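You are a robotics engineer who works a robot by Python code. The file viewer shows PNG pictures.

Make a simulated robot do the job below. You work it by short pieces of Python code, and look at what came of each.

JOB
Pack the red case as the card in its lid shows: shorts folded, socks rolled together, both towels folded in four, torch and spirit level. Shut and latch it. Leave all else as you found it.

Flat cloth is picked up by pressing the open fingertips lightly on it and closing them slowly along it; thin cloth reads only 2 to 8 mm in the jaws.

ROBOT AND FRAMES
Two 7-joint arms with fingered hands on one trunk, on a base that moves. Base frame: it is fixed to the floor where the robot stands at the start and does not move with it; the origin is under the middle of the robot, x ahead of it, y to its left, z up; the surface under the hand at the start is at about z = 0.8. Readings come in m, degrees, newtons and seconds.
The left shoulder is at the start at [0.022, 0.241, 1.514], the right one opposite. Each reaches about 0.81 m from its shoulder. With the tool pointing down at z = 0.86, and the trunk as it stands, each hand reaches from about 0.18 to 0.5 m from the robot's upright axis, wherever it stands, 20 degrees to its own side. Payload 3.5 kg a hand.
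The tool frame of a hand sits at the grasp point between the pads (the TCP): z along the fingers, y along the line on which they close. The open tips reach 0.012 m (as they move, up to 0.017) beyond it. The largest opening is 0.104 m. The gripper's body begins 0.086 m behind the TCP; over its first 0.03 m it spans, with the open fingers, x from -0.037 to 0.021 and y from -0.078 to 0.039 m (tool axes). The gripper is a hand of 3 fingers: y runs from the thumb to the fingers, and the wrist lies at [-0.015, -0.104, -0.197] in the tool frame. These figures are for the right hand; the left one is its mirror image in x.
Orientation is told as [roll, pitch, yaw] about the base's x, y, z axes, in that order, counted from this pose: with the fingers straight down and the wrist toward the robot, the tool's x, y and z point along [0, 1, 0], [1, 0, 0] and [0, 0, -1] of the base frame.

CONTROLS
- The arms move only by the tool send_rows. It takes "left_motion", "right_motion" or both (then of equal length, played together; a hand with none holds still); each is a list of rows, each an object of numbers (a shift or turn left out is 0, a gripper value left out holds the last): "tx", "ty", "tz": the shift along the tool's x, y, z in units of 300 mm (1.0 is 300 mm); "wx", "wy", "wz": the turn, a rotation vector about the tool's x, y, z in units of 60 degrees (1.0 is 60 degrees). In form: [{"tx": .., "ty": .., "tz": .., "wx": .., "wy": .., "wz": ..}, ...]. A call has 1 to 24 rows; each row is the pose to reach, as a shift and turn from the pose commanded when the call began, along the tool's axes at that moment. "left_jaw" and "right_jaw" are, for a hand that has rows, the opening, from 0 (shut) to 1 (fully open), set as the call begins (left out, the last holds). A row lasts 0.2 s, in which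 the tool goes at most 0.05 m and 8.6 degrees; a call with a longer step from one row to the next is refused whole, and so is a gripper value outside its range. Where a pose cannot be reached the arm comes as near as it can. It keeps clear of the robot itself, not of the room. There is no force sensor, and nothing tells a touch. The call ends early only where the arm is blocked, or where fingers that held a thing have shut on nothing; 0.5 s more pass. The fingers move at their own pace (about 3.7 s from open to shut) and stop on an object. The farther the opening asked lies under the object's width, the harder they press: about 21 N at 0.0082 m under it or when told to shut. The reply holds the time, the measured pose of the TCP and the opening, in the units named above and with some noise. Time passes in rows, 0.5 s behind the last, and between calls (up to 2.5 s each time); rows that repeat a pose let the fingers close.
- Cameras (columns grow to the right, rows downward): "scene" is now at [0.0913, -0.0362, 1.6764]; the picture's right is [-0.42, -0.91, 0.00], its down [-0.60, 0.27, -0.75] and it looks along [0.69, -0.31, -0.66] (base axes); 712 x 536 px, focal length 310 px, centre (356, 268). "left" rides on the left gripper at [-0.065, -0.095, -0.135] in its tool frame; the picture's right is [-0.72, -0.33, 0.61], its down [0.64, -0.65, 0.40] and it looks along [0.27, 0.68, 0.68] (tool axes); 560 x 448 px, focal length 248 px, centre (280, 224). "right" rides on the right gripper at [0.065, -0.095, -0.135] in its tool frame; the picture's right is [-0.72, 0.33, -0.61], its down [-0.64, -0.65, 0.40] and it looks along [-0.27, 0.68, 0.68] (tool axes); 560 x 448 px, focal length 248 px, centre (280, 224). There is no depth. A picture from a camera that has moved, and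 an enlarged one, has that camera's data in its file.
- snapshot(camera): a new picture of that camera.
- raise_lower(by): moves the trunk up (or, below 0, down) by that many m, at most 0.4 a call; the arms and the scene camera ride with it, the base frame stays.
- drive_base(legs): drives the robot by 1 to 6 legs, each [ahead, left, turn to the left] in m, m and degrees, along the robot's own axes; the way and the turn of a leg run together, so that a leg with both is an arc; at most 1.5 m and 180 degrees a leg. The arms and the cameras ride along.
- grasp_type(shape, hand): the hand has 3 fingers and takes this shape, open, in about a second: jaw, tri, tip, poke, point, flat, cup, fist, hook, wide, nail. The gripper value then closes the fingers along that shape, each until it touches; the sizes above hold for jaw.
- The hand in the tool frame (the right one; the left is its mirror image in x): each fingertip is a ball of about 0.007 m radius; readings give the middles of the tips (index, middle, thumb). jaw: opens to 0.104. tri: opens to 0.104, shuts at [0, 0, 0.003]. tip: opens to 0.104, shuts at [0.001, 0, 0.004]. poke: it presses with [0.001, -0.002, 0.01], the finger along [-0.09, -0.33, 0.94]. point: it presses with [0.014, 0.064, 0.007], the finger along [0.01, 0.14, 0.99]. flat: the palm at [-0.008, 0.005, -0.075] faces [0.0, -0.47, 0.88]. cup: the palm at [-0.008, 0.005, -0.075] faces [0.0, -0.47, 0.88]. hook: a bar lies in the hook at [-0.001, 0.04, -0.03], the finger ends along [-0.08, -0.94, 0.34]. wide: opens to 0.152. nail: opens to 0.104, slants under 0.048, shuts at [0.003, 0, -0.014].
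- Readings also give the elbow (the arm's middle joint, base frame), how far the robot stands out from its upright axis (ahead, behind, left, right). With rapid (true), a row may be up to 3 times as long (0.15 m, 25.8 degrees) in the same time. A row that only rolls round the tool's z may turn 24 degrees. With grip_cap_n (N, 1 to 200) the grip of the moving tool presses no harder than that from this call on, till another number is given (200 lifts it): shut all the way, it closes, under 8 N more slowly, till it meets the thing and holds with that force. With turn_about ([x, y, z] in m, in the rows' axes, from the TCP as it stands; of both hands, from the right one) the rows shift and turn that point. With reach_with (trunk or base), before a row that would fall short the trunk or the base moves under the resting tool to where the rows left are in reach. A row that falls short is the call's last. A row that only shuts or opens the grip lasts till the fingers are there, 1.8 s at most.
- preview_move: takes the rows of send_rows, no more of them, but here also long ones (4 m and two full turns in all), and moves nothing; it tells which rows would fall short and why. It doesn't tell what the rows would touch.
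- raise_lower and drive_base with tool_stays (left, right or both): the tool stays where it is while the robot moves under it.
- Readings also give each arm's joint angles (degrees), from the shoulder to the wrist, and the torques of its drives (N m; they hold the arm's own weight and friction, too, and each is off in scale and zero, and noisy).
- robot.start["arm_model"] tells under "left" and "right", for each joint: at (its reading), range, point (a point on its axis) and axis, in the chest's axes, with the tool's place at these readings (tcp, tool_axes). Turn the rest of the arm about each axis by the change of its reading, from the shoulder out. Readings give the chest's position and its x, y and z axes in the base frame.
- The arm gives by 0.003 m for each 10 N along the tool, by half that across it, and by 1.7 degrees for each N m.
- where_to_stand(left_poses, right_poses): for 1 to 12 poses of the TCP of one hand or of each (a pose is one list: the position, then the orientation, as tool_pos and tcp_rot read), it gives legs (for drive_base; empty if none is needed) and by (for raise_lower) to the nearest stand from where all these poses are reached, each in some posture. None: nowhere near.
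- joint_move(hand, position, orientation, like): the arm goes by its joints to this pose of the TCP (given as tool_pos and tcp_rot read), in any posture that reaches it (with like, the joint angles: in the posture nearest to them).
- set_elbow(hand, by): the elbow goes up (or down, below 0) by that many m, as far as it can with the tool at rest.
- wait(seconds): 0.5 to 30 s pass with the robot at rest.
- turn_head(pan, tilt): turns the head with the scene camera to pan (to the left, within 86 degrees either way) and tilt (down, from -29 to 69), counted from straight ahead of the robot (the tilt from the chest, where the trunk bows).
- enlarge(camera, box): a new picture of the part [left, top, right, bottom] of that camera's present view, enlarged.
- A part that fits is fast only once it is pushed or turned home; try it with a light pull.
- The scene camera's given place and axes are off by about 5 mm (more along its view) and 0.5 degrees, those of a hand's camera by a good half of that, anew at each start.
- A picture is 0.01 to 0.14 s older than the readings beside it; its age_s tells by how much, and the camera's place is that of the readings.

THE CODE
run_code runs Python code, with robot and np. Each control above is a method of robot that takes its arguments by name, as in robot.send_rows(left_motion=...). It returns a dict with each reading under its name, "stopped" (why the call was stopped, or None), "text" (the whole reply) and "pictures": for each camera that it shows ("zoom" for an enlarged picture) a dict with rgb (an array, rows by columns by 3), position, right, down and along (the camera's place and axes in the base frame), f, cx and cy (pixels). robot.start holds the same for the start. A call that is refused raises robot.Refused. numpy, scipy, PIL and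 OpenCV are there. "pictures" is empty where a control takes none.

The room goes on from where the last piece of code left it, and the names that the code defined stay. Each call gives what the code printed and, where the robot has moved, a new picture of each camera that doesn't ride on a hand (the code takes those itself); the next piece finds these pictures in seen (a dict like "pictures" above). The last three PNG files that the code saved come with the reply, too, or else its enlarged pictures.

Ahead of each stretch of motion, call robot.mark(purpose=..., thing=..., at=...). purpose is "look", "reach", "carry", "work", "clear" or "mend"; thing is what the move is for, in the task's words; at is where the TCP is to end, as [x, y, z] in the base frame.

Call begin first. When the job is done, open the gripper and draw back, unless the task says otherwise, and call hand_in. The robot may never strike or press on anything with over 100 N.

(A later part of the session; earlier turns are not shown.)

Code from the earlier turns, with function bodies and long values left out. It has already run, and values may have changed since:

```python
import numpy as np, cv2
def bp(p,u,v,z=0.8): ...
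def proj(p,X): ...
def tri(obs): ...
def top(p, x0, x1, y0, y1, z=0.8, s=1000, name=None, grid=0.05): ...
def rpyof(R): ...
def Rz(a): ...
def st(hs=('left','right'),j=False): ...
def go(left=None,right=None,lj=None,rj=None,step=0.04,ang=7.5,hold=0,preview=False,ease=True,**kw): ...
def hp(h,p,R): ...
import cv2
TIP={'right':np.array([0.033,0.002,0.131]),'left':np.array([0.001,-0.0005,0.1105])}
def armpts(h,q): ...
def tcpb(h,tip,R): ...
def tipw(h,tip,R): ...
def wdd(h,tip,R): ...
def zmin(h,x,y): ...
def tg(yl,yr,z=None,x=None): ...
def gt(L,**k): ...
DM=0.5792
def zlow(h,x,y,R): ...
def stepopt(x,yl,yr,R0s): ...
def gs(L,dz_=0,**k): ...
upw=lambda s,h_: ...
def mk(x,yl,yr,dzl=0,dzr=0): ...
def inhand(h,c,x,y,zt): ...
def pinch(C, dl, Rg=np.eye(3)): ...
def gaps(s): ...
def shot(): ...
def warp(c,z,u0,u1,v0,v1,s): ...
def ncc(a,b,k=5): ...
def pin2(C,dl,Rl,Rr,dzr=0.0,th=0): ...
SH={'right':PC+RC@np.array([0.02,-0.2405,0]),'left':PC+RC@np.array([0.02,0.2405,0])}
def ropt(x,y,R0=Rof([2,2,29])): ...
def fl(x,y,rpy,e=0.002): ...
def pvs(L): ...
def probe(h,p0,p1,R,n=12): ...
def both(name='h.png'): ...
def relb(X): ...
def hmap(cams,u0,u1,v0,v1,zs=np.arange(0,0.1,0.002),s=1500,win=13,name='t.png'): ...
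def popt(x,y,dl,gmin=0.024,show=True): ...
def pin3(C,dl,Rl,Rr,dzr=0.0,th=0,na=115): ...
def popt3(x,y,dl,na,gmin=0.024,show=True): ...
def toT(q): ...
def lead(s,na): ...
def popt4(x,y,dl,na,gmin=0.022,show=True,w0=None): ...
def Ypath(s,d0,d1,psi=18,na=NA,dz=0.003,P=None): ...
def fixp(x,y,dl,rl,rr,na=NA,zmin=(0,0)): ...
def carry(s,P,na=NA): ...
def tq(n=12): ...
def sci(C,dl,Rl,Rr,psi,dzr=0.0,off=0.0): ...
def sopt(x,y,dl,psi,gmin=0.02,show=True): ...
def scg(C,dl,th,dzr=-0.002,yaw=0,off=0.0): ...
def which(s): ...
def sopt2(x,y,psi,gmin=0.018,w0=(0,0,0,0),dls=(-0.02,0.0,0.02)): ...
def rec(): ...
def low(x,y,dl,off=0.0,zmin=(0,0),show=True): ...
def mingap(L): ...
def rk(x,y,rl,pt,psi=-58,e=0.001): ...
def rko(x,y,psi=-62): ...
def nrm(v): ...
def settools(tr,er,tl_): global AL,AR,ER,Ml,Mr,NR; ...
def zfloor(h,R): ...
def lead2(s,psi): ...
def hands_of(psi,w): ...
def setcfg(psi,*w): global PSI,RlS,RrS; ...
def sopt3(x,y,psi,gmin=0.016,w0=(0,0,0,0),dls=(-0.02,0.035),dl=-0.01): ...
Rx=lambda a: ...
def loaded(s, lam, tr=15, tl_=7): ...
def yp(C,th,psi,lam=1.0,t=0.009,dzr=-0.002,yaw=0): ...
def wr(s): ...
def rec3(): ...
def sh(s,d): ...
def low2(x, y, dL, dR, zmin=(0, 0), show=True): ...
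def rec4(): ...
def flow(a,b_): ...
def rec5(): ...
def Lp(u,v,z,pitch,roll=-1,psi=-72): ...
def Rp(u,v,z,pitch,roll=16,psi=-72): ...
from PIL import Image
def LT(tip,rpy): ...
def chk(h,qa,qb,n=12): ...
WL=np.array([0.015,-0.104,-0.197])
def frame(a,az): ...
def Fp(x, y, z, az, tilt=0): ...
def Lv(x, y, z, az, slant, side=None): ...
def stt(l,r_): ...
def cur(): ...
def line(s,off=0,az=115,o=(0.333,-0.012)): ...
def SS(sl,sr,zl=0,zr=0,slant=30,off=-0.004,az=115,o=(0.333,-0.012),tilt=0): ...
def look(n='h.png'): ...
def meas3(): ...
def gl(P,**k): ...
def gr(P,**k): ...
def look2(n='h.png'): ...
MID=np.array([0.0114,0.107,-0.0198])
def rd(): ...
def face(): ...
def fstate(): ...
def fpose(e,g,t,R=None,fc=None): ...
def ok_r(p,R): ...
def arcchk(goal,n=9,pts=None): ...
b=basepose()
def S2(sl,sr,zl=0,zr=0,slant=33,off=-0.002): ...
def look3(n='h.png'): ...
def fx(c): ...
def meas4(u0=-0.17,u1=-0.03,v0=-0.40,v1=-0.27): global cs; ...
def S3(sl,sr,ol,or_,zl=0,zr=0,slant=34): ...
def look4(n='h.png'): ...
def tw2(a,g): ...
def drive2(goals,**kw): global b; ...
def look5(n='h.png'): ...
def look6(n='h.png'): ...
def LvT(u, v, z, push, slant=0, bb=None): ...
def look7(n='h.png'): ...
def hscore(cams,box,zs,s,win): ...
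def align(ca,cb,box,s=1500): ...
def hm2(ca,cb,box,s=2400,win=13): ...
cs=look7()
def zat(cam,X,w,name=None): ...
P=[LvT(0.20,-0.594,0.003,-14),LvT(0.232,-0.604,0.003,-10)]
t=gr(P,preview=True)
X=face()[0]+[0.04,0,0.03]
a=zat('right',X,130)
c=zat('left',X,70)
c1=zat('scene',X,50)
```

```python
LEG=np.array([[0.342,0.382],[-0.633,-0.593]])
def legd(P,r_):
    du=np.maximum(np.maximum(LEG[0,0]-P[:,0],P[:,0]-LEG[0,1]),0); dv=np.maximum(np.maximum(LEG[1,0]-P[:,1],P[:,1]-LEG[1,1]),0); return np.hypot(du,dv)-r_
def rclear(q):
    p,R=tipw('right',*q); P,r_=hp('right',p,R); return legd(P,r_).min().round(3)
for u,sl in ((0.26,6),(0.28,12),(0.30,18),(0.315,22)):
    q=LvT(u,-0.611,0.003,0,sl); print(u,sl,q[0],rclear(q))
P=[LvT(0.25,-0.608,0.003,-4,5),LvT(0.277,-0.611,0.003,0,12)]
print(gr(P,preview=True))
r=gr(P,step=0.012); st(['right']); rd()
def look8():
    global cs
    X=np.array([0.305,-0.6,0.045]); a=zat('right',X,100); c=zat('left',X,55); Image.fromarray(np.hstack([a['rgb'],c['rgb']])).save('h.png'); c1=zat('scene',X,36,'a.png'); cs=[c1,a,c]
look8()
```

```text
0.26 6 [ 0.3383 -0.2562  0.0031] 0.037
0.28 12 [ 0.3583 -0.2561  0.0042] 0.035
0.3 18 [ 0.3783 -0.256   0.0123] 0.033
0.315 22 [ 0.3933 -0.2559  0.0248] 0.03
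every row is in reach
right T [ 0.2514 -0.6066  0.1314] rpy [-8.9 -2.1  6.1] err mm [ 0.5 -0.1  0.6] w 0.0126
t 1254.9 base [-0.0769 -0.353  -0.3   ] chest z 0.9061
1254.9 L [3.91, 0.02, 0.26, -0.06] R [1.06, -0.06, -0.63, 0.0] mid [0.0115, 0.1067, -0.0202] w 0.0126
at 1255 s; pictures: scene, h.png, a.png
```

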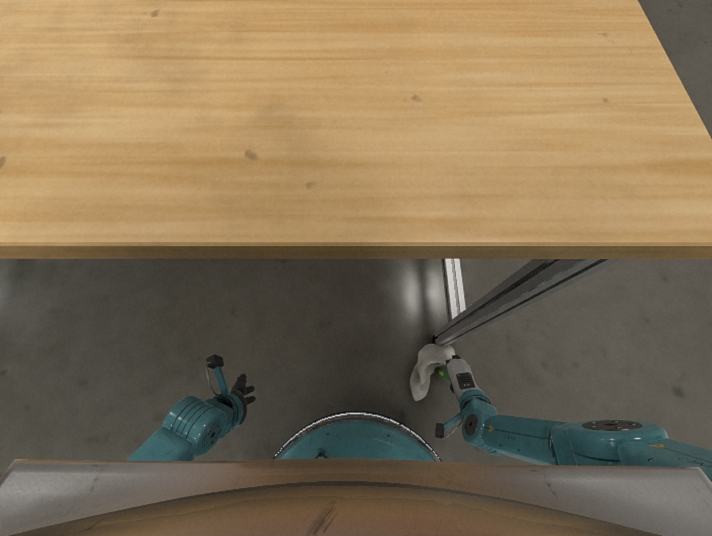

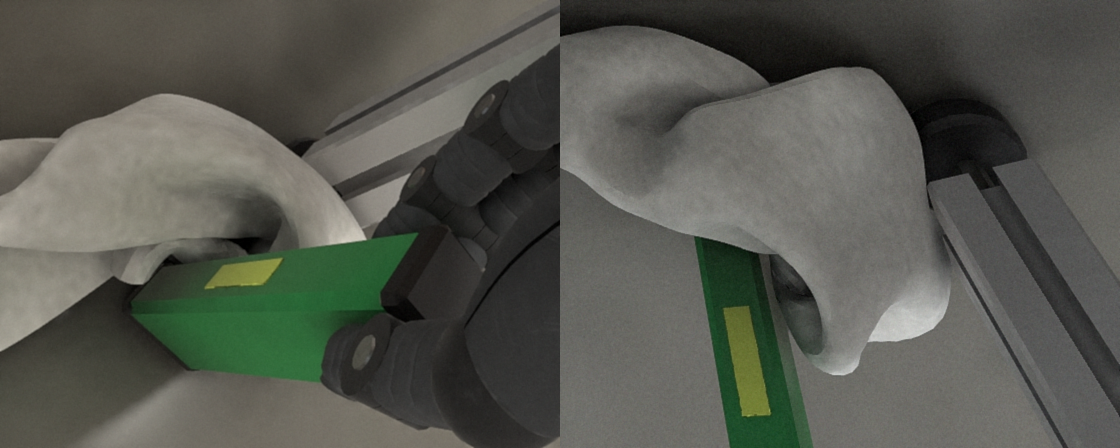

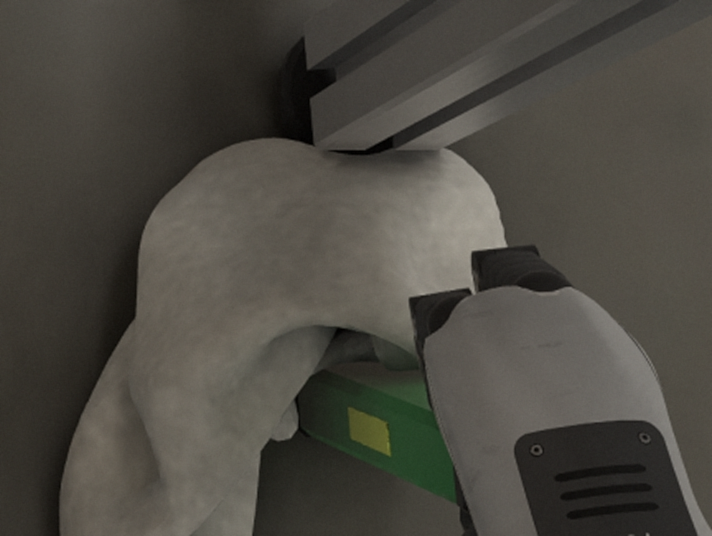

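```python
P=[LvT(0.30,-0.612,0.003,0,14)]; print(P[0][0],rclear(P[0]))
r=gr(P,step=0.008); st(['right']); rd(); look8()
box=(0.24,0.37,-0.67,-0.52)
H,Q=hm2(cs[0],cs[2],box,s=3000)
```

```text
[ 0.3783 -0.257   0.0045] 0.021
right T [ 0.2692 -0.6068  0.1302] rpy [-9.1 -3.7  6.2] err mm [-0.4  0.7 -0. ] w 0.0126
t 1255.8 base [-0.077 -0.353 -0.3  ] chest z 0.9061
1255.8 L [3.83, 0.0, 0.23, -0.05] R [0.41, -0.13, -0.57, 0.05] mid [0.0115, 0.1067, -0.0202] w 0.0126
offset mm 5.0 [286, 261, 195, 157]
at 1256 s; pictures: scene, h.png, a.png, t.png
```

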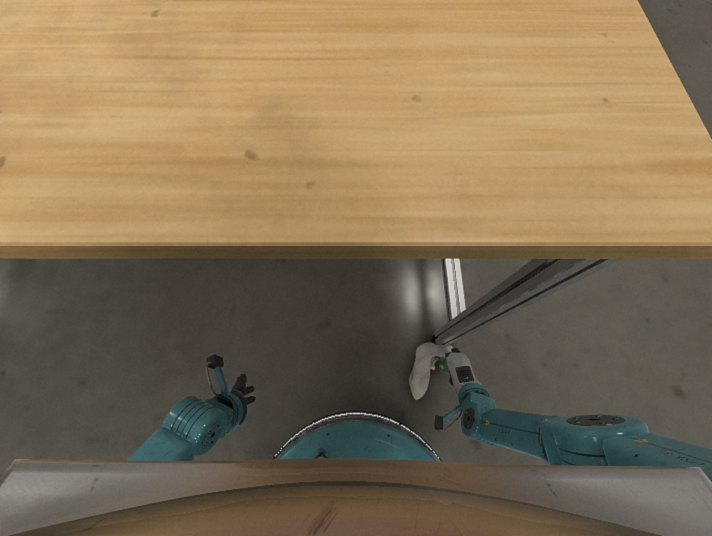

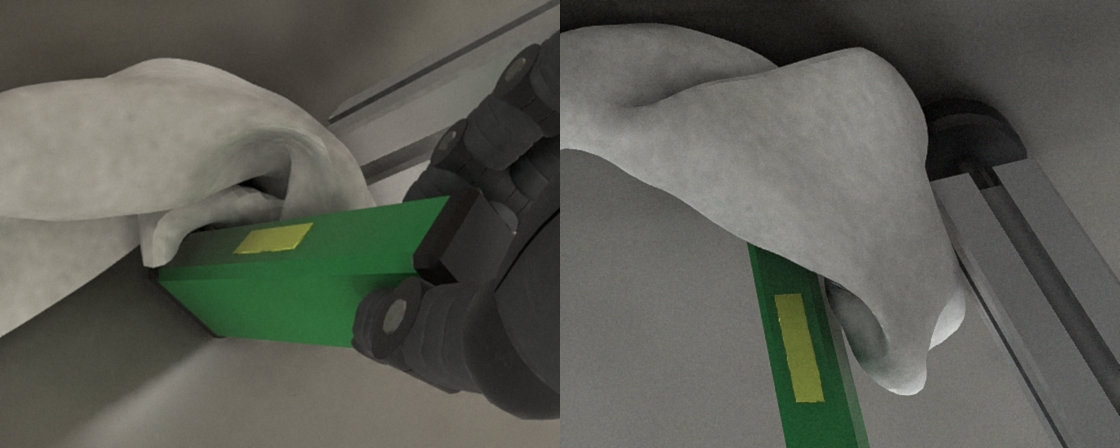

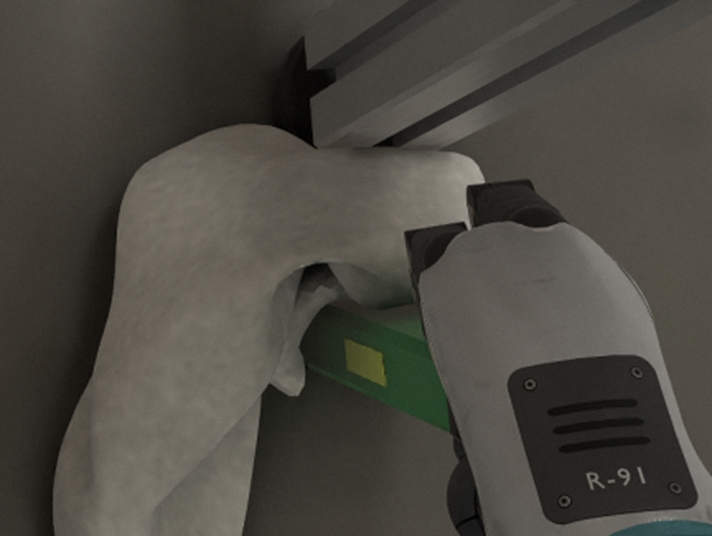

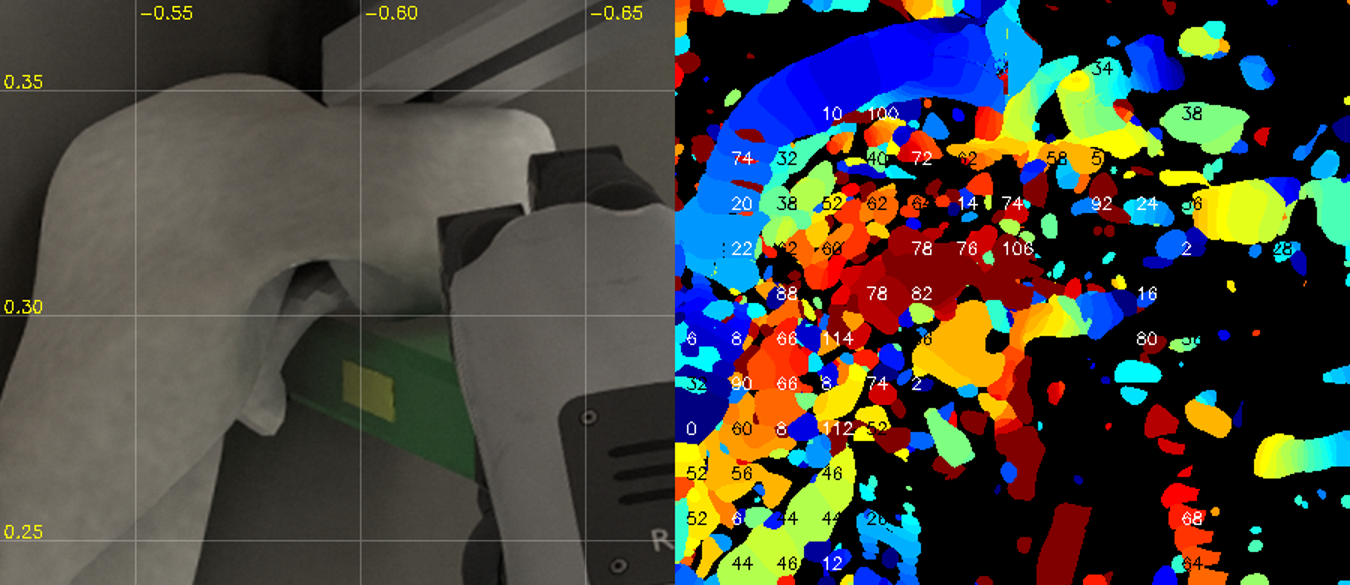

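```python
P=[LvT(0.313,-0.611,0.003,0,18)]; print(P[0][0],rclear(P[0]))
r=gr(P,step=0.006); st(['right']); rd(); look8()
box=(0.26,0.37,-0.66,-0.53)
H,Q=hm2(cs[0],cs[2],box,s=3400,win=17)
```

```text
[ 0.3913 -0.2559  0.0129] 0.02
right T [ 0.2742 -0.607   0.1361] rpy [-9.6 -7.9  6.3] err mm [ 0.4 -0.6 -0.1] w 0.0128
t 1257.4 base [-0.0769 -0.353  -0.3   ] chest z 0.9061
1257.4 L [3.91, 0.0, 0.23, -0.05] R [0.08, -0.16, -0.85, 0.08] mid [0.0115, 0.1067, -0.0202] w 0.0128
offset mm 5.0 [248, 233, 201, 190]
at 1257 s; pictures: scene, h.png, a.png, t.png
```

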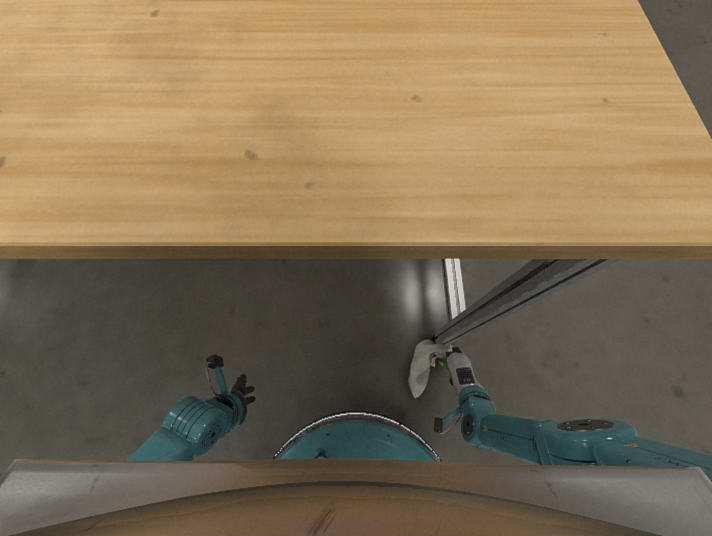

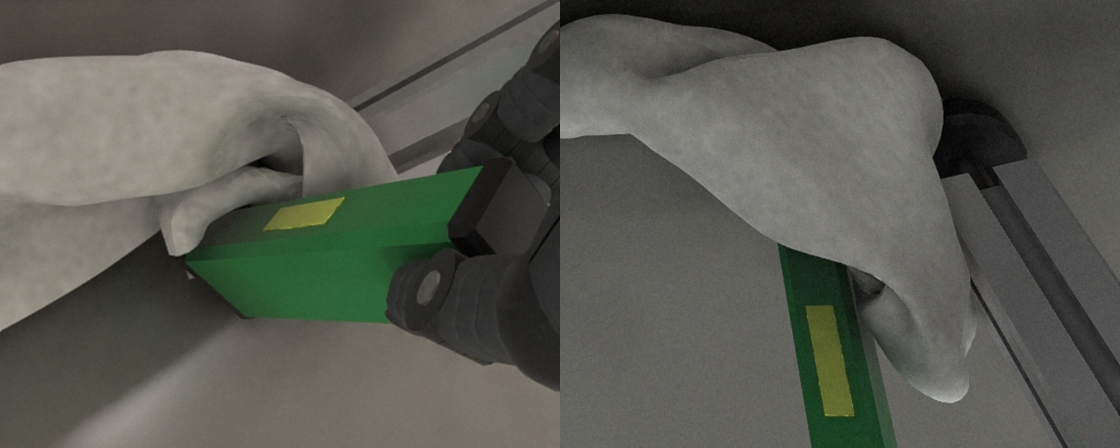

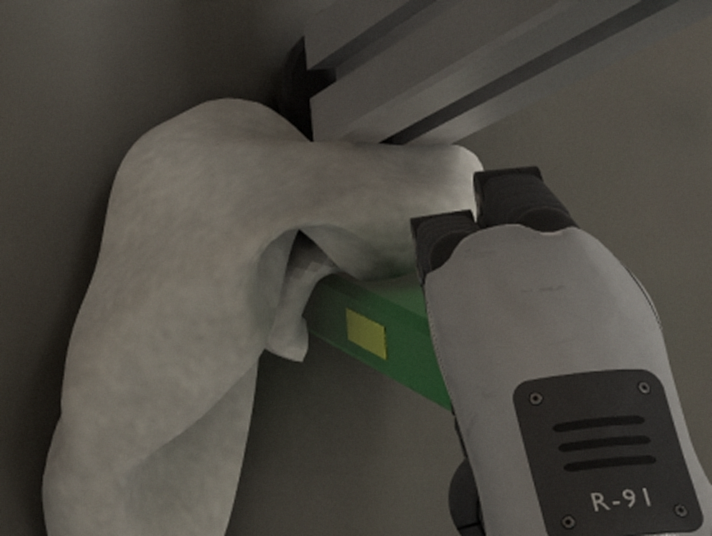

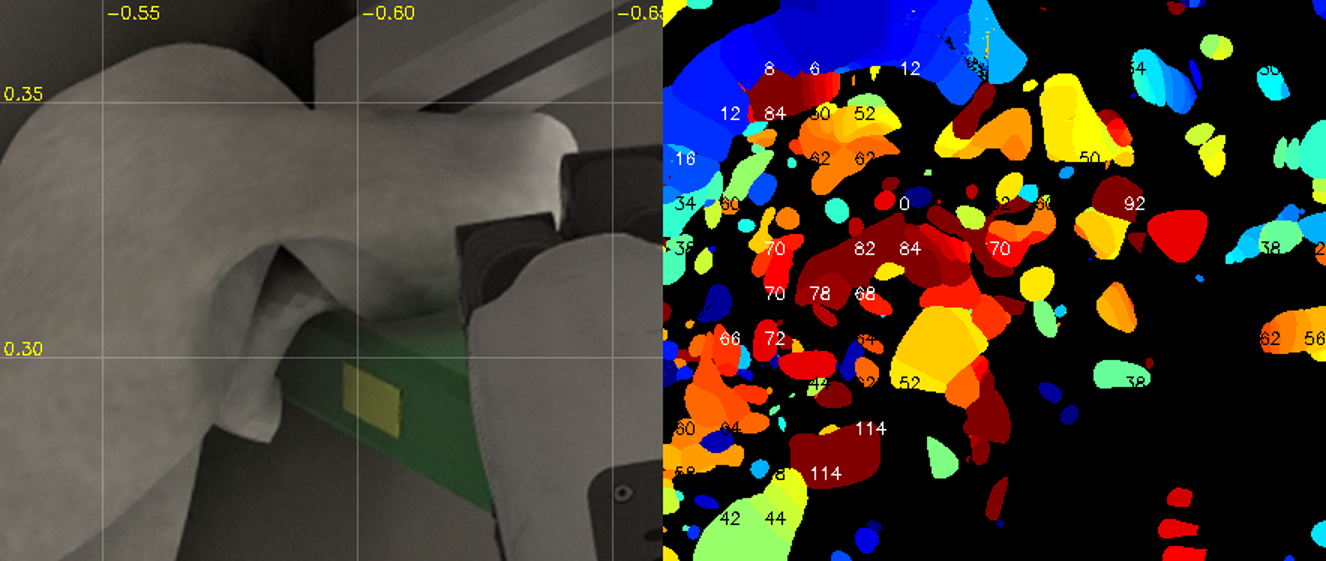

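```python
ca=align(cs[0],cs[2],box)
ims=[ca['rgb'].copy(),cs[1]['rgb'].copy()]
for px in ((395,400),(330,345),(300,280)):
  for z in np.arange(0.05,0.111,0.01):
    X=bp(cs[2],*px,z)
    for im,c in zip(ims,(ca,cs[1])):
        x,y=proj(c,X); cv2.circle(im,(int(x),int(y)),3,(255,0,0),-1); cv2.putText(im,'%d'%round(z*100),(int(x)+3,int(y)-3),0,0.4,(255,255,0),1)
    if px==(395,400): print(X)
Image.fromarray(np.hstack([ims[0][:448],ims[1]])).save('t.png')
```

```text
offset mm 5.0 [248, 233, 201, 190]
[ 0.3293 -0.6596  0.05  ]
[ 0.3274 -0.6455  0.06  ]
[ 0.3254 -0.6313  0.07  ]
[ 0.3234 -0.6171  0.08  ]
[ 0.3215 -0.6029  0.09  ]
[ 0.3195 -0.5888  0.1   ]
[ 0.3175 -0.5746  0.11  ]
at 1257 s; pictures: t.png
```

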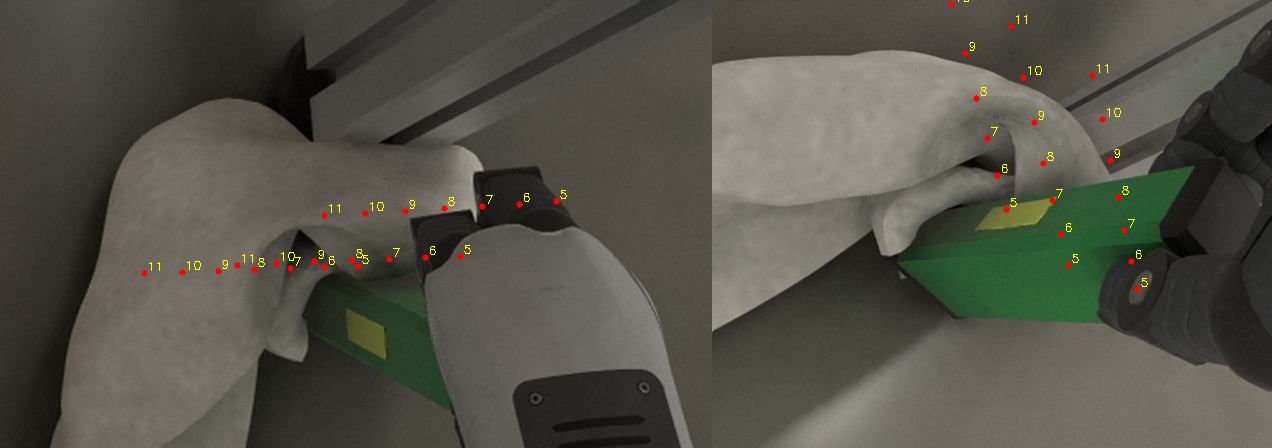

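```python
P=[LvT(0.318,-0.609,0.028,0,23),LvT(0.32,-0.607,0.048,0,29)]
for q in P: print(q[0],rclear(q))
print(gr(P,preview=True))
r=gr(P,step=0.008,ang=3); st(['right']); rd(); look8()
```

```text
[ 0.3963 -0.2539  0.0281] 0.029
[ 0.3983 -0.2519  0.0502] 0.045
right hand would fall short: row 2 (row 2: the arm would meet the robot's body; short by 0.01 m and 3.0 degrees; no clear posture reaches the last pose from here; it does with the tool turned by [-7.0, 29.0, -5.0] degrees about the base axes; with reach_with the robot looks for a place from which the rows are in reach)
!! None [('right hand out of reach, approached as far as the arm can', "row 5 (row 5: the arm would meet the robot's body; short by 0.006 m and 2.0 degrees)")]
right T [ 0.2631 -0.6039  0.1559] rpy [-10.4 -16.1   6.5] err mm [0. 0. 0.] w 0.0132
t 1258.9 base [-0.0769 -0.353  -0.3   ] chest z 0.9061
1258.9 L [3.9, 0.0, 0.23, -0.06] R [0.43, -0.09, -0.97, 0.04] mid [0.0115, 0.1067, -0.0202] w 0.0132
at 1259 s; pictures: scene, h.png, a.png
```

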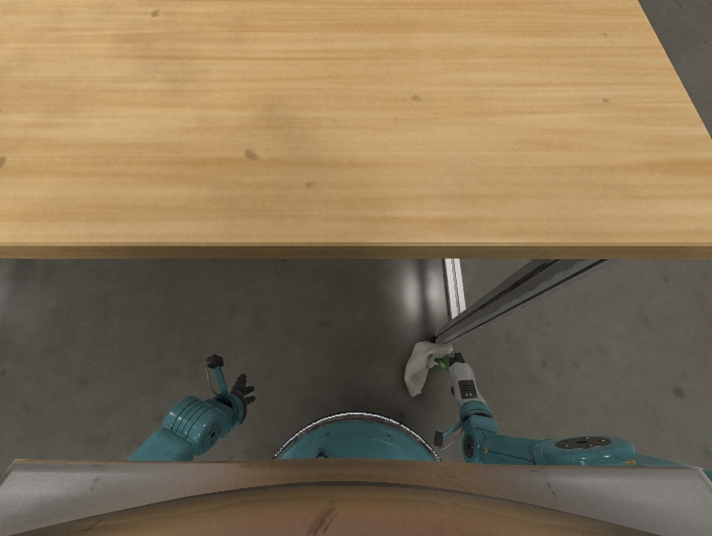

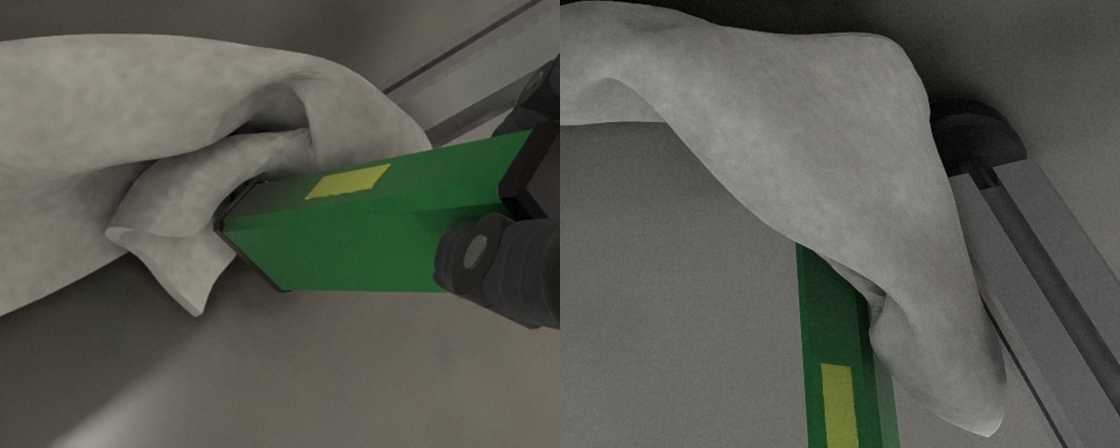

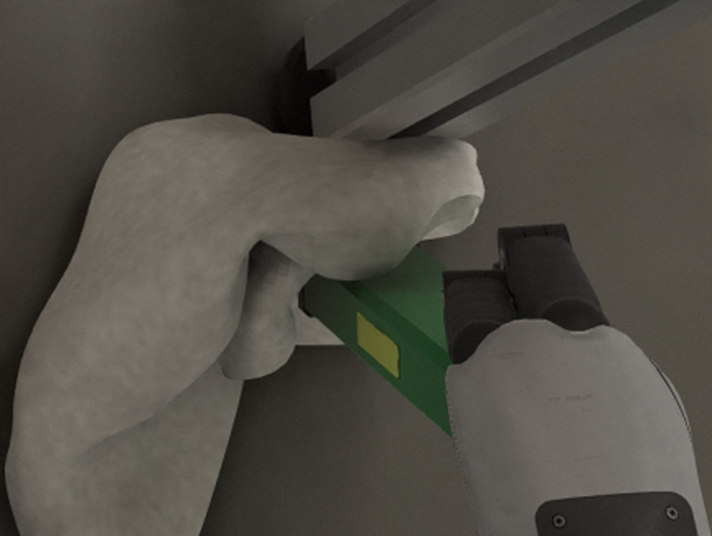

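```python
print(face()[0],face()[1].T)
box=(0.26,0.37,-0.66,-0.53)
H,Q=hm2(cs[0],cs[1],box,s=3400,win=17)
ims=[cs[0]['rgb'].copy(),cs[1]['rgb'].copy()]
for px in ((430,436),(312,335)):
  for z in np.arange(0.06,0.131,0.01):
    X=bp(cs[2],*px,z)
    for im,c in zip(ims,(cs[0],cs[1])):
        x,y=proj(c,X); cv2.circle(im,(int(x),int(y)),3,(255,0,0),-1); cv2.putText(im,'%d'%round(z*100),(int(x)+3,int(y)-3),0,0.4,(255,255,0),1)
    if px==(430,436): print(X)
Image.fromarray(np.hstack([ims[0][:448],ims[1]])).save('b.png')
```

```text
[ 0.3198 -0.6081  0.0397] [[-0.005   1.      0.0001]
 [ 0.8961  0.0044  0.4438]
 [ 0.4438  0.0023 -0.8961]]
offset mm -1.0 [167, 142, 142, 139]
[ 0.3352 -0.6643  0.06  ]
[ 0.3331 -0.6496  0.07  ]
[ 0.3309 -0.635   0.08  ]
[ 0.3287 -0.6203  0.09  ]
[ 0.3265 -0.6056  0.1   ]
[ 0.3244 -0.591   0.11  ]
[ 0.3222 -0.5763  0.12  ]
[ 0.32   -0.5616  0.13  ]
at 1259 s; pictures: t.png, b.png
```

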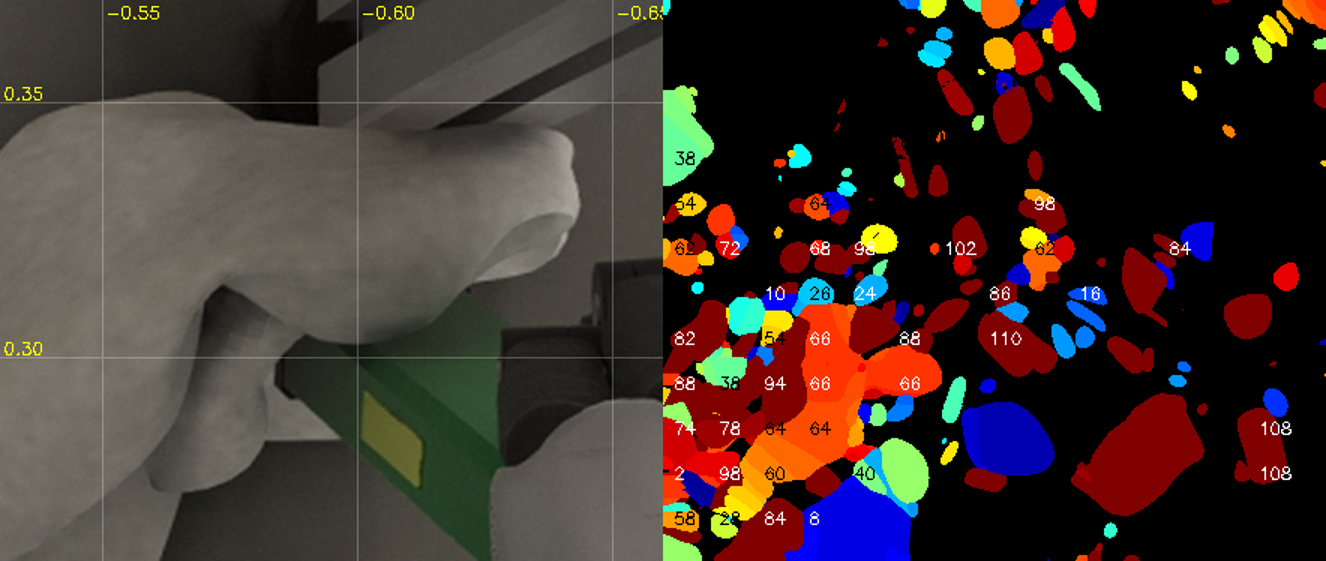

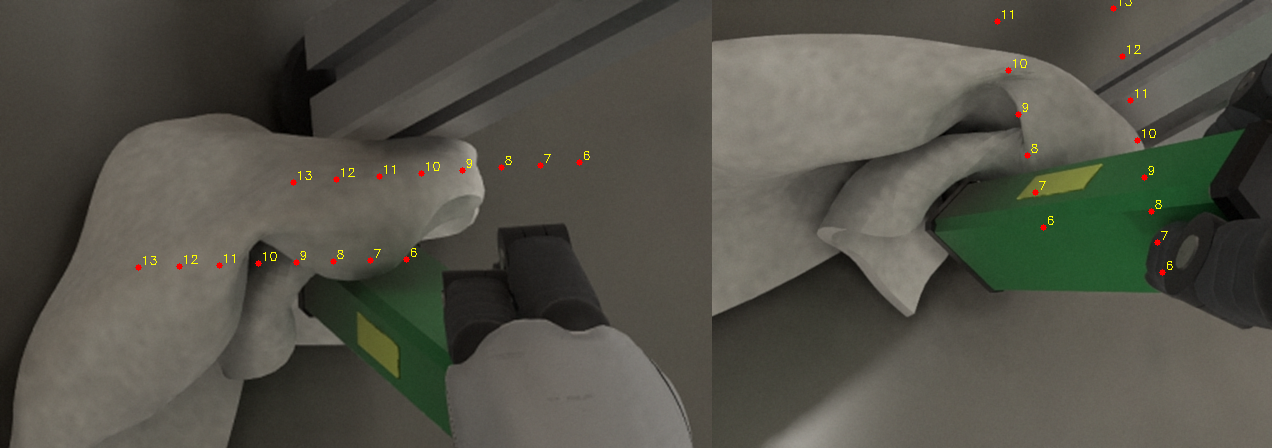

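```python
def LvR(slant,lean,push=0):
    # table-frame orientation of the right tool: finger-side face to 'push', tip leading by slant, top leaning to the right by lean
    d=np.array([np.cos(np.radians(push)),np.sin(np.radians(push)),0]); l=np.cross([0,0,1],d)
    a=nrm(d*np.tan(np.radians(slant))+l*np.tan(np.radians(lean))-[0,0,1]); n=nrm(d-a*(a@d)); return np.c_[np.cross(n,a),n,a]@Mr.T
def tob(X,R,bb): return Rz(-bb[2])@(np.array(X,float)-[bb[0],bb[1],0]),Rz(-bb[2])@R
PIN=np.array([0.0,0.0,0.004]); aP=nrm(PIN-WL); nP=nrm(np.array([0,-1.,0])-aP*(aP@[0,-1.,0])); FP=np.c_[np.cross(nP,aP),nP,aP]
def zL(X,bb):
    q,_=tob(X,np.eye(3),bb); d=np.hypot(*(q-SH['left'])[:2]); return SH['left'][2]-np.sqrt((DM+np.linalg.norm(PIN-WL))**2-d*d)
out=[]
for psi in range(-50,11,5):
  for ub in np.arange(-0.2,-0.02,0.01):
    for vb in np.arange(-0.62,-0.36,0.02):
      bb=(ub,vb,psi); shl=Rz(psi)@SH['left']+[ub,vb,0]
      if shl[0]>0.2: continue
      zl=zL([0.31,-0.565,0],bb)
      for sl in (20,26):
        for ln in (8,16):
          q,R=tob([0.32,-0.615,0],LvR(sl,ln),bb); zr=zlow('right',q[0],q[1],R); z=max(zr,zl-0.025); q[2]=z
          P,r_=hp('right',tcpb('right',q,R),R); rad=np.hypot(P[:,0],P[:,1])
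          cl=min((np.hypot(np.maximum(rad-0.24,0),np.maximum(P[:,2]-0.25,0))-r_).min(),(rad-0.17-r_).min())
          if cl>0.025: out.append((round(z,3),round(zr,3),round(zl,3),round(ub,2),round(vb,2),psi,sl,ln,round(cl,3)))
out.sort(); 
for o in out[:12]: print(o)
for o in [o for o in out if o[6]==26][:8]: print(o)
q,R=cur()[2:]; P,r_=hp('right',tcpb('right',q,R),R); rad=np.hypot(P[:,0],P[:,1]); print((np.hypot(np.maximum(rad-0.24,0),np.maximum(P[:,2]-0.25,0))-r_).round(3),(rad-0.17-r_).round(3))
```

```text
(np.float64(0.084), np.float64(0.082), np.float64(0.109), np.float64(-0.09), np.float64(-0.58), -25, 20, 16, np.float64(0.03))
(np.float64(0.085), np.float64(0.079), np.float64(0.11), np.float64(-0.09), np.float64(-0.54), -30, 20, 16, np.float64(0.049))
(np.float64(0.085), np.float64(0.085), np.float64(0.107), np.float64(-0.09), np.float64(-0.56), -30, 20, 16, np.float64(0.039))
(np.float64(0.086), np.float64(0.072), np.float64(0.111), np.float64(-0.08), np.float64(-0.56), -25, 20, 16, np.float64(0.03))
(np.float64(0.086), np.float64(0.085), np.float64(0.111), np.float64(-0.1), np.float64(-0.58), -25, 20, 16, np.float64(0.039))
(np.float64(0.086), np.float64(0.086), np.float64(0.11), np.float64(-0.09), np.float64(-0.54), -30, 20, 8, np.float64(0.026))
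(np.float64(0.087), np.float64(0.075), np.float64(0.112), np.float64(-0.09), np.float64(-0.56), -25, 20, 16, np.float64(0.039))
(np.float64(0.087), np.float64(0.083), np.float64(0.112), np.float64(-0.1), np.float64(-0.54), -30, 20, 16, np.float64(0.057))
(np.float64(0.088), np.float64(0.084), np.float64(0.113), np.float64(-0.1), np.float64(-0.5), -35, 20, 16, np.float64(0.065))
(np.float64(0.088), np.float64(0.087), np.float64(0.113), np.float64(-0.11), np.float64(-0.54), -30, 20, 16, np.float64(0.064))
(np.float64(0.088), np.float64(0.088), np.float64(0.113), np.float64(-0.11), np.float64(-0.58), -25, 20, 16, np.float64(0.048))
(np.float64(0.088), np.float64(0.088), np.float64(0.113), np.float64(-0.1), np.float64(-0.5), -35, 20, 8, np.float64(0.054))
(np.float64(0.089), np.float64(0.084), np.float64(0.114), np.float64(-0.09), np.float64(-0.52), -30, 26, 16, np.float64(0.034))
(np.float64(0.09), np.float64(0.087), np.float64(0.115), np.float64(-0.1), np.float64(-0.52), -30, 26, 16, np.float64(0.041))
(np.float64(0.092), np.float64(0.088), np.float64(0.117), np.float64(-0.1), np.float64(-0.48), -35, 26, 16, np.float64(0.047))
(np.float64(0.092), np.float64(0.09), np.float64(0.117), np.float64(-0.11), np.float64(-0.52), -30, 26, 16, np.float64(0.046))
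(np.float64(0.092), np.float64(0.091), np.float64(0.117), np.float64(-0.1), np.float64(-0.48), -35, 26, 8, np.float64(0.038))
(np.float64(0.092), np.float64(0.092), np.float64(0.113), np.float64(-0.1), np.float64(-0.5), -35, 26, 16, np.float64(0.045))
(np.float64(0.093), np.float64(0.079), np.float64(0.118), np.float64(-0.09), np.float64(-0.5), -30, 26, 16, np.float64(0.045))
(np.float64(0.093), np.float64(0.084), np.float64(0.118), np.float64(-0.1), np.float64(-0.54), -25, 26, 16, np.float64(0.03))
[0.185 0.196 0.183 0.196 0.16  0.173 0.161 0.131 0.112 0.124 0.082 0.037
 0.01 ] [0.255 0.266 0.253 0.266 0.23  0.243 0.231 0.201 0.182 0.194 0.151 0.081
 0.08 ]
at 1259 s; pictures: none, as the robot has not moved
```

```python
def RT_(u,v,z,sl,ln):
    R=LvR(sl,ln); return np.array([u,v,z])-R@TIP['right'],R
W=[RT_(0.321,-0.613,0.065,26,7),RT_(0.321,-0.618,0.09,26,14)]
print(go(right=W,preview=True,step=0.008,ang=3))
r=go(right=W[:1],step=0.008,ang=2.5); st(['right']); rd()
def look8(z=0.07):
    global cs
    X=np.array([0.305,-0.6,z]); a=zat('right',X,110); c=zat('left',X,60); Image.fromarray(np.hstack([a['rgb'],c['rgb']])).save('h.png'); c1=zat('scene',X,40,'a.png'); cs=[c1,a,c]
look8()
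```

```text
every row is in reach
right T [ 0.2653 -0.6233  0.1816] rpy [ -3.  -16.    3.8] err mm [-0.1 -0.5  0.2] w 0.0134
t 1260.3 base [-0.0769 -0.353  -0.3   ] chest z 0.9061
1260.3 L [3.93, -0.03, 0.21, -0.04] R [1.18, -0.25, -0.87, 0.09] mid [0.0115, 0.1067, -0.0202] w 0.0134
at 1261 s; pictures: scene, h.png, a.png
```

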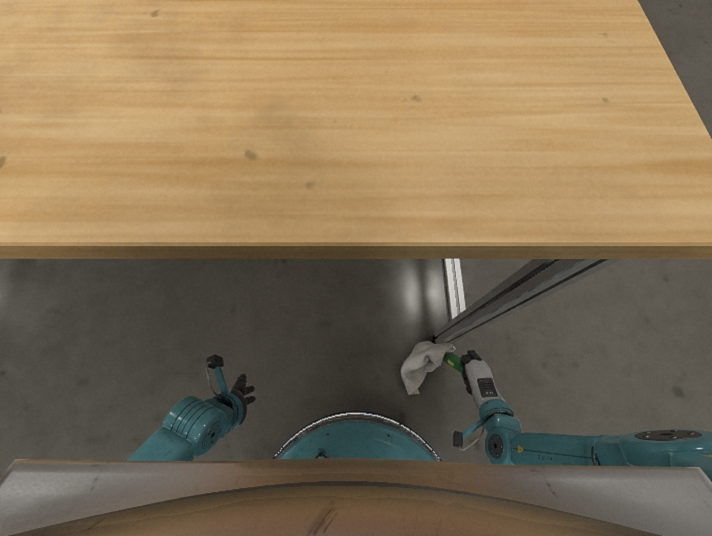

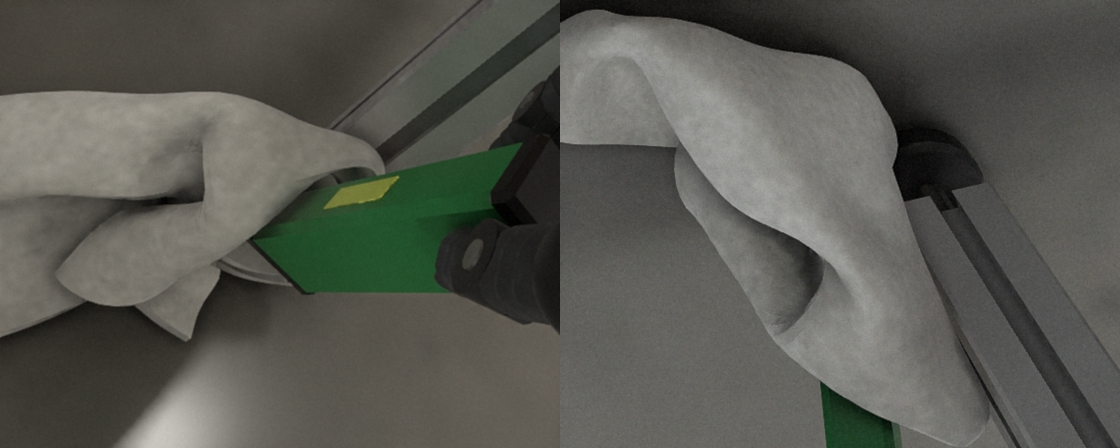

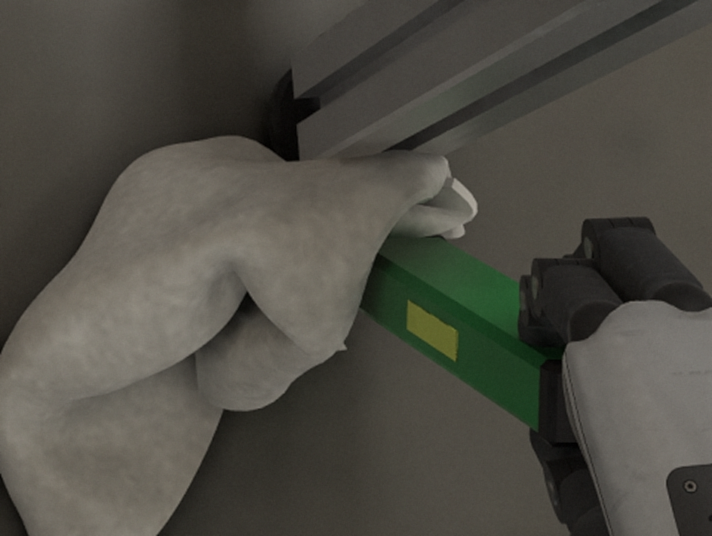

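```python
print('lobe tip',tri([(cs[0],346,347),(cs[1],207,232),(cs[2],778-560,335)]))
print('notch',tri([(cs[0],237,262),(cs[1],203,135),(cs[2],825-560,255)]))
print('peak',tri([(cs[0],445,160),(cs[1],375,152),(cs[2],985-560,430)]))
box=(0.24,0.37,-0.66,-0.50)
H,Q=hmap([align(cs[0],cs[2],box),cs[2]],*box,s=2800,win=17,zs=np.arange(0.02,0.14,0.002))
```

```text
lobe tip (array([ 0.2824, -0.586 ,  0.0718]), [array([-20.4,  -4.9]), array([12.7,  9. ]), array([-2.5,  5.3])])
notch (array([ 0.3091, -0.5569,  0.0716]), [array([-7.9, -6.1]), array([-2.6,  6. ]), array([2.3, 7.6])])
peak (array([ 0.339 , -0.6146,  0.0966]), [array([-26.7,  -6.4]), array([10.4, 11.8]), array([1.2, 9.1])])
offset mm 5.0 [766, 691, 661, 529]
at 1261 s; pictures: t.png
```

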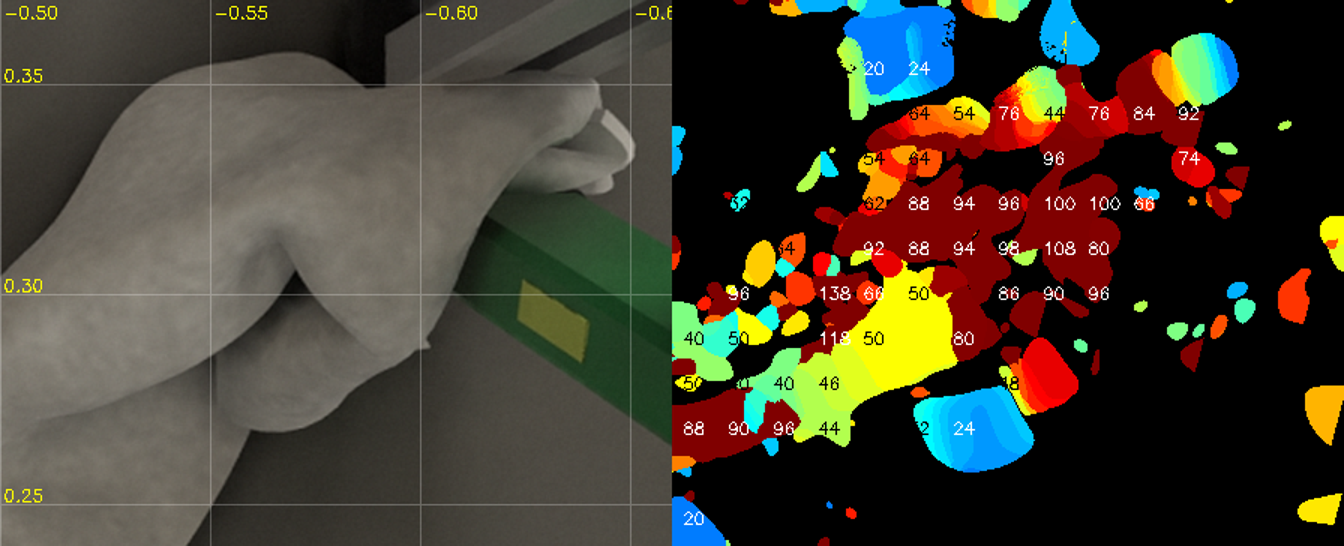

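```python
W=[RT_(0.305,-0.62,0.062,24,7),RT_(0.275,-0.64,0.065,15,5)]
print(go(right=W,preview=True))
r=go(right=W,step=0.012,ang=4); st(['right']); look8()
H,Q=hmap([align(cs[0],cs[2],box),cs[2]],*box,s=2800,win=17,zs=np.arange(0.0,0.14,0.002))
```

```text
every row is in reach
right T [ 0.2426 -0.6464  0.1909] rpy [-4.1 -5.3  5.3] err mm [ 0.1 -0.   0.8] w 0.0137
t 1262.0 base [-0.0769 -0.353  -0.3   ] chest z 0.9062
offset mm 5.0 [1049, 914, 813, 552]
at 1262 s; pictures: scene, h.png, a.png, t.png
```

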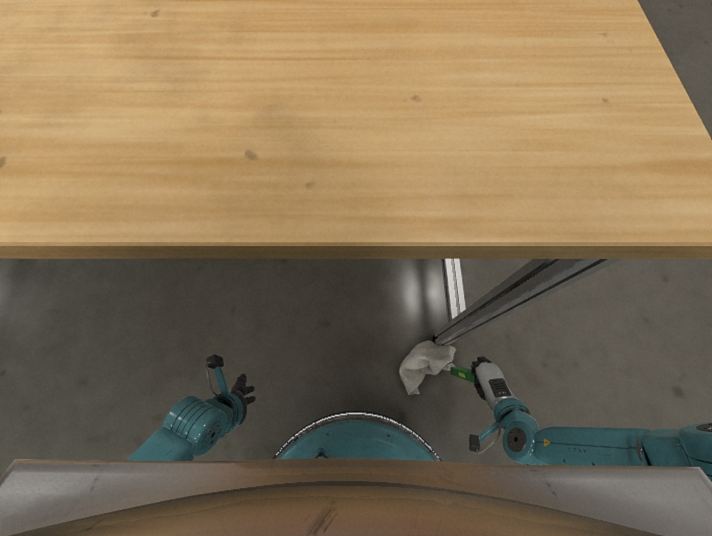

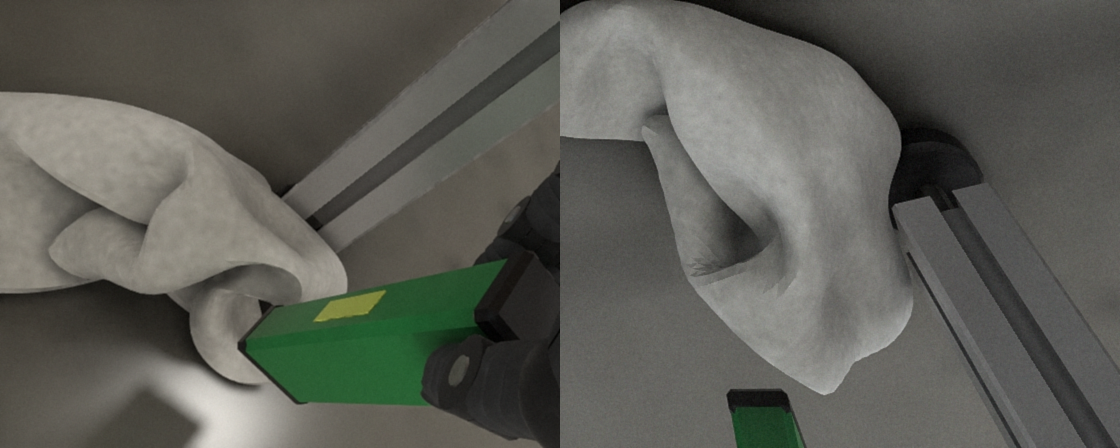

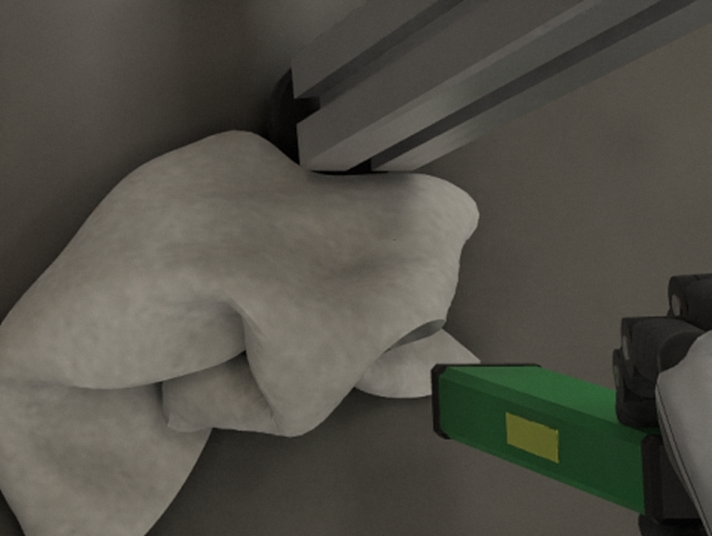

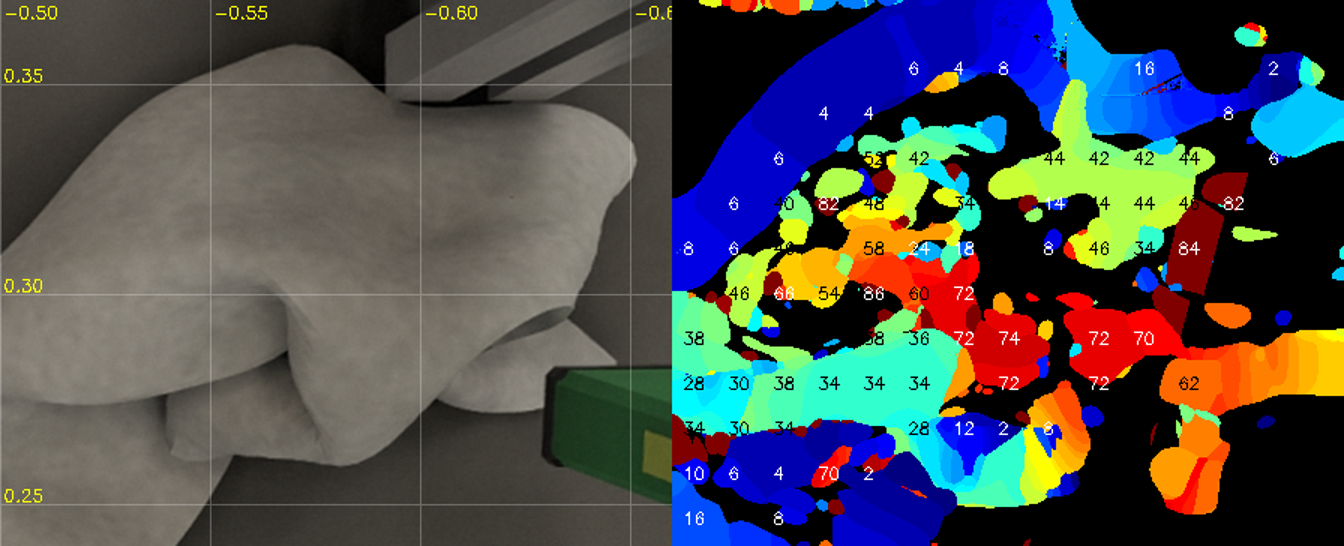

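```python
HF=np.array([[*MID,0.007],[-0.0108,0.093,-0.02,0.007],[-0.04,0.057,-0.047,0.01],[-0.03,0.005,-0.085,0.022],[0.0,0.03,-0.075,0.02],[0.0,-0.028,-0.105,0.026],[0.008,-0.045,-0.125,0.037],[0.015,-0.104,-0.197,0.058],[-0.065,-0.095,-0.135,0.022]])
def FT(u,v,z,az=10,tilt=8,bb=None):
    bb=b if bb is None else bb; q=Rz(-bb[2])@[u-bb[0],v-bb[1],0]; return Fp(q[0],q[1],z,az-bb[2],tilt)
def lclear(q,bb=None):
    bb=b if bb is None else bb; p=tcpb('left',*q); P=(p+HF[:,:3]@q[1].T)@Rz(bb[2]).T+[bb[0],bb[1],0]; return legd(P,HF[:,3]).round(3),P
bb=np.array([0.022,-0.868,0])
for u in (0.24,0.28,0.322):
    q=FT(u,-0.615,0,10,8,bb); print(u,q[0],np.round(rpyof(q[1])),lclear(q,bb)[0])
print(lclear(q,bb)[1])
P=[Fp(0.24,0.26,0.18,-30,5),FT(0.235,-0.615,0.14,10,10,bb),FT(0.245,-0.615,0,10,8,bb),FT(0.322,-0.615,0,10,8,bb)]
P.append((P[-1][0]+[0,0,0.25],P[-1][1]))
print(gl(P,preview=True))
```

```text
0.24 [0.218 0.253 0.045] [   1.   60. -170.] [0.095 0.092 0.103 0.094 0.093 0.085 0.081 0.091 0.105]
0.28 [0.258  0.253  0.0474] [   2.   63. -169.] [0.055 0.053 0.068 0.061 0.058 0.052 0.05  0.064 0.079]
0.322 [0.3    0.253  0.0519] [   3.   66. -168.] [0.013 0.011 0.034 0.026 0.02  0.018 0.017 0.035 0.055]
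[[ 0.322  -0.615   0.0519]
 [ 0.3237 -0.5919  0.0642]
 [ 0.3091 -0.5639  0.1076]
 [ 0.2976 -0.5747  0.1708]
 [ 0.3016 -0.605   0.1446]
 [ 0.2981 -0.6042  0.2098]
 [ 0.2884 -0.6135  0.2337]
 [ 0.2487 -0.6256  0.3173]
 [ 0.2872 -0.5386  0.2818]]
left hand would fall short: row 10, 11, 17, 18, 19, 20, 21, 22 (row 10: the arm would meet the robot's body; short by 0.003 m and 2.0 degrees; another posture of the arm reaches the last pose; with reach_with the robot looks for a place from which the rows are in reach)
at 1262 s; pictures: scene
```

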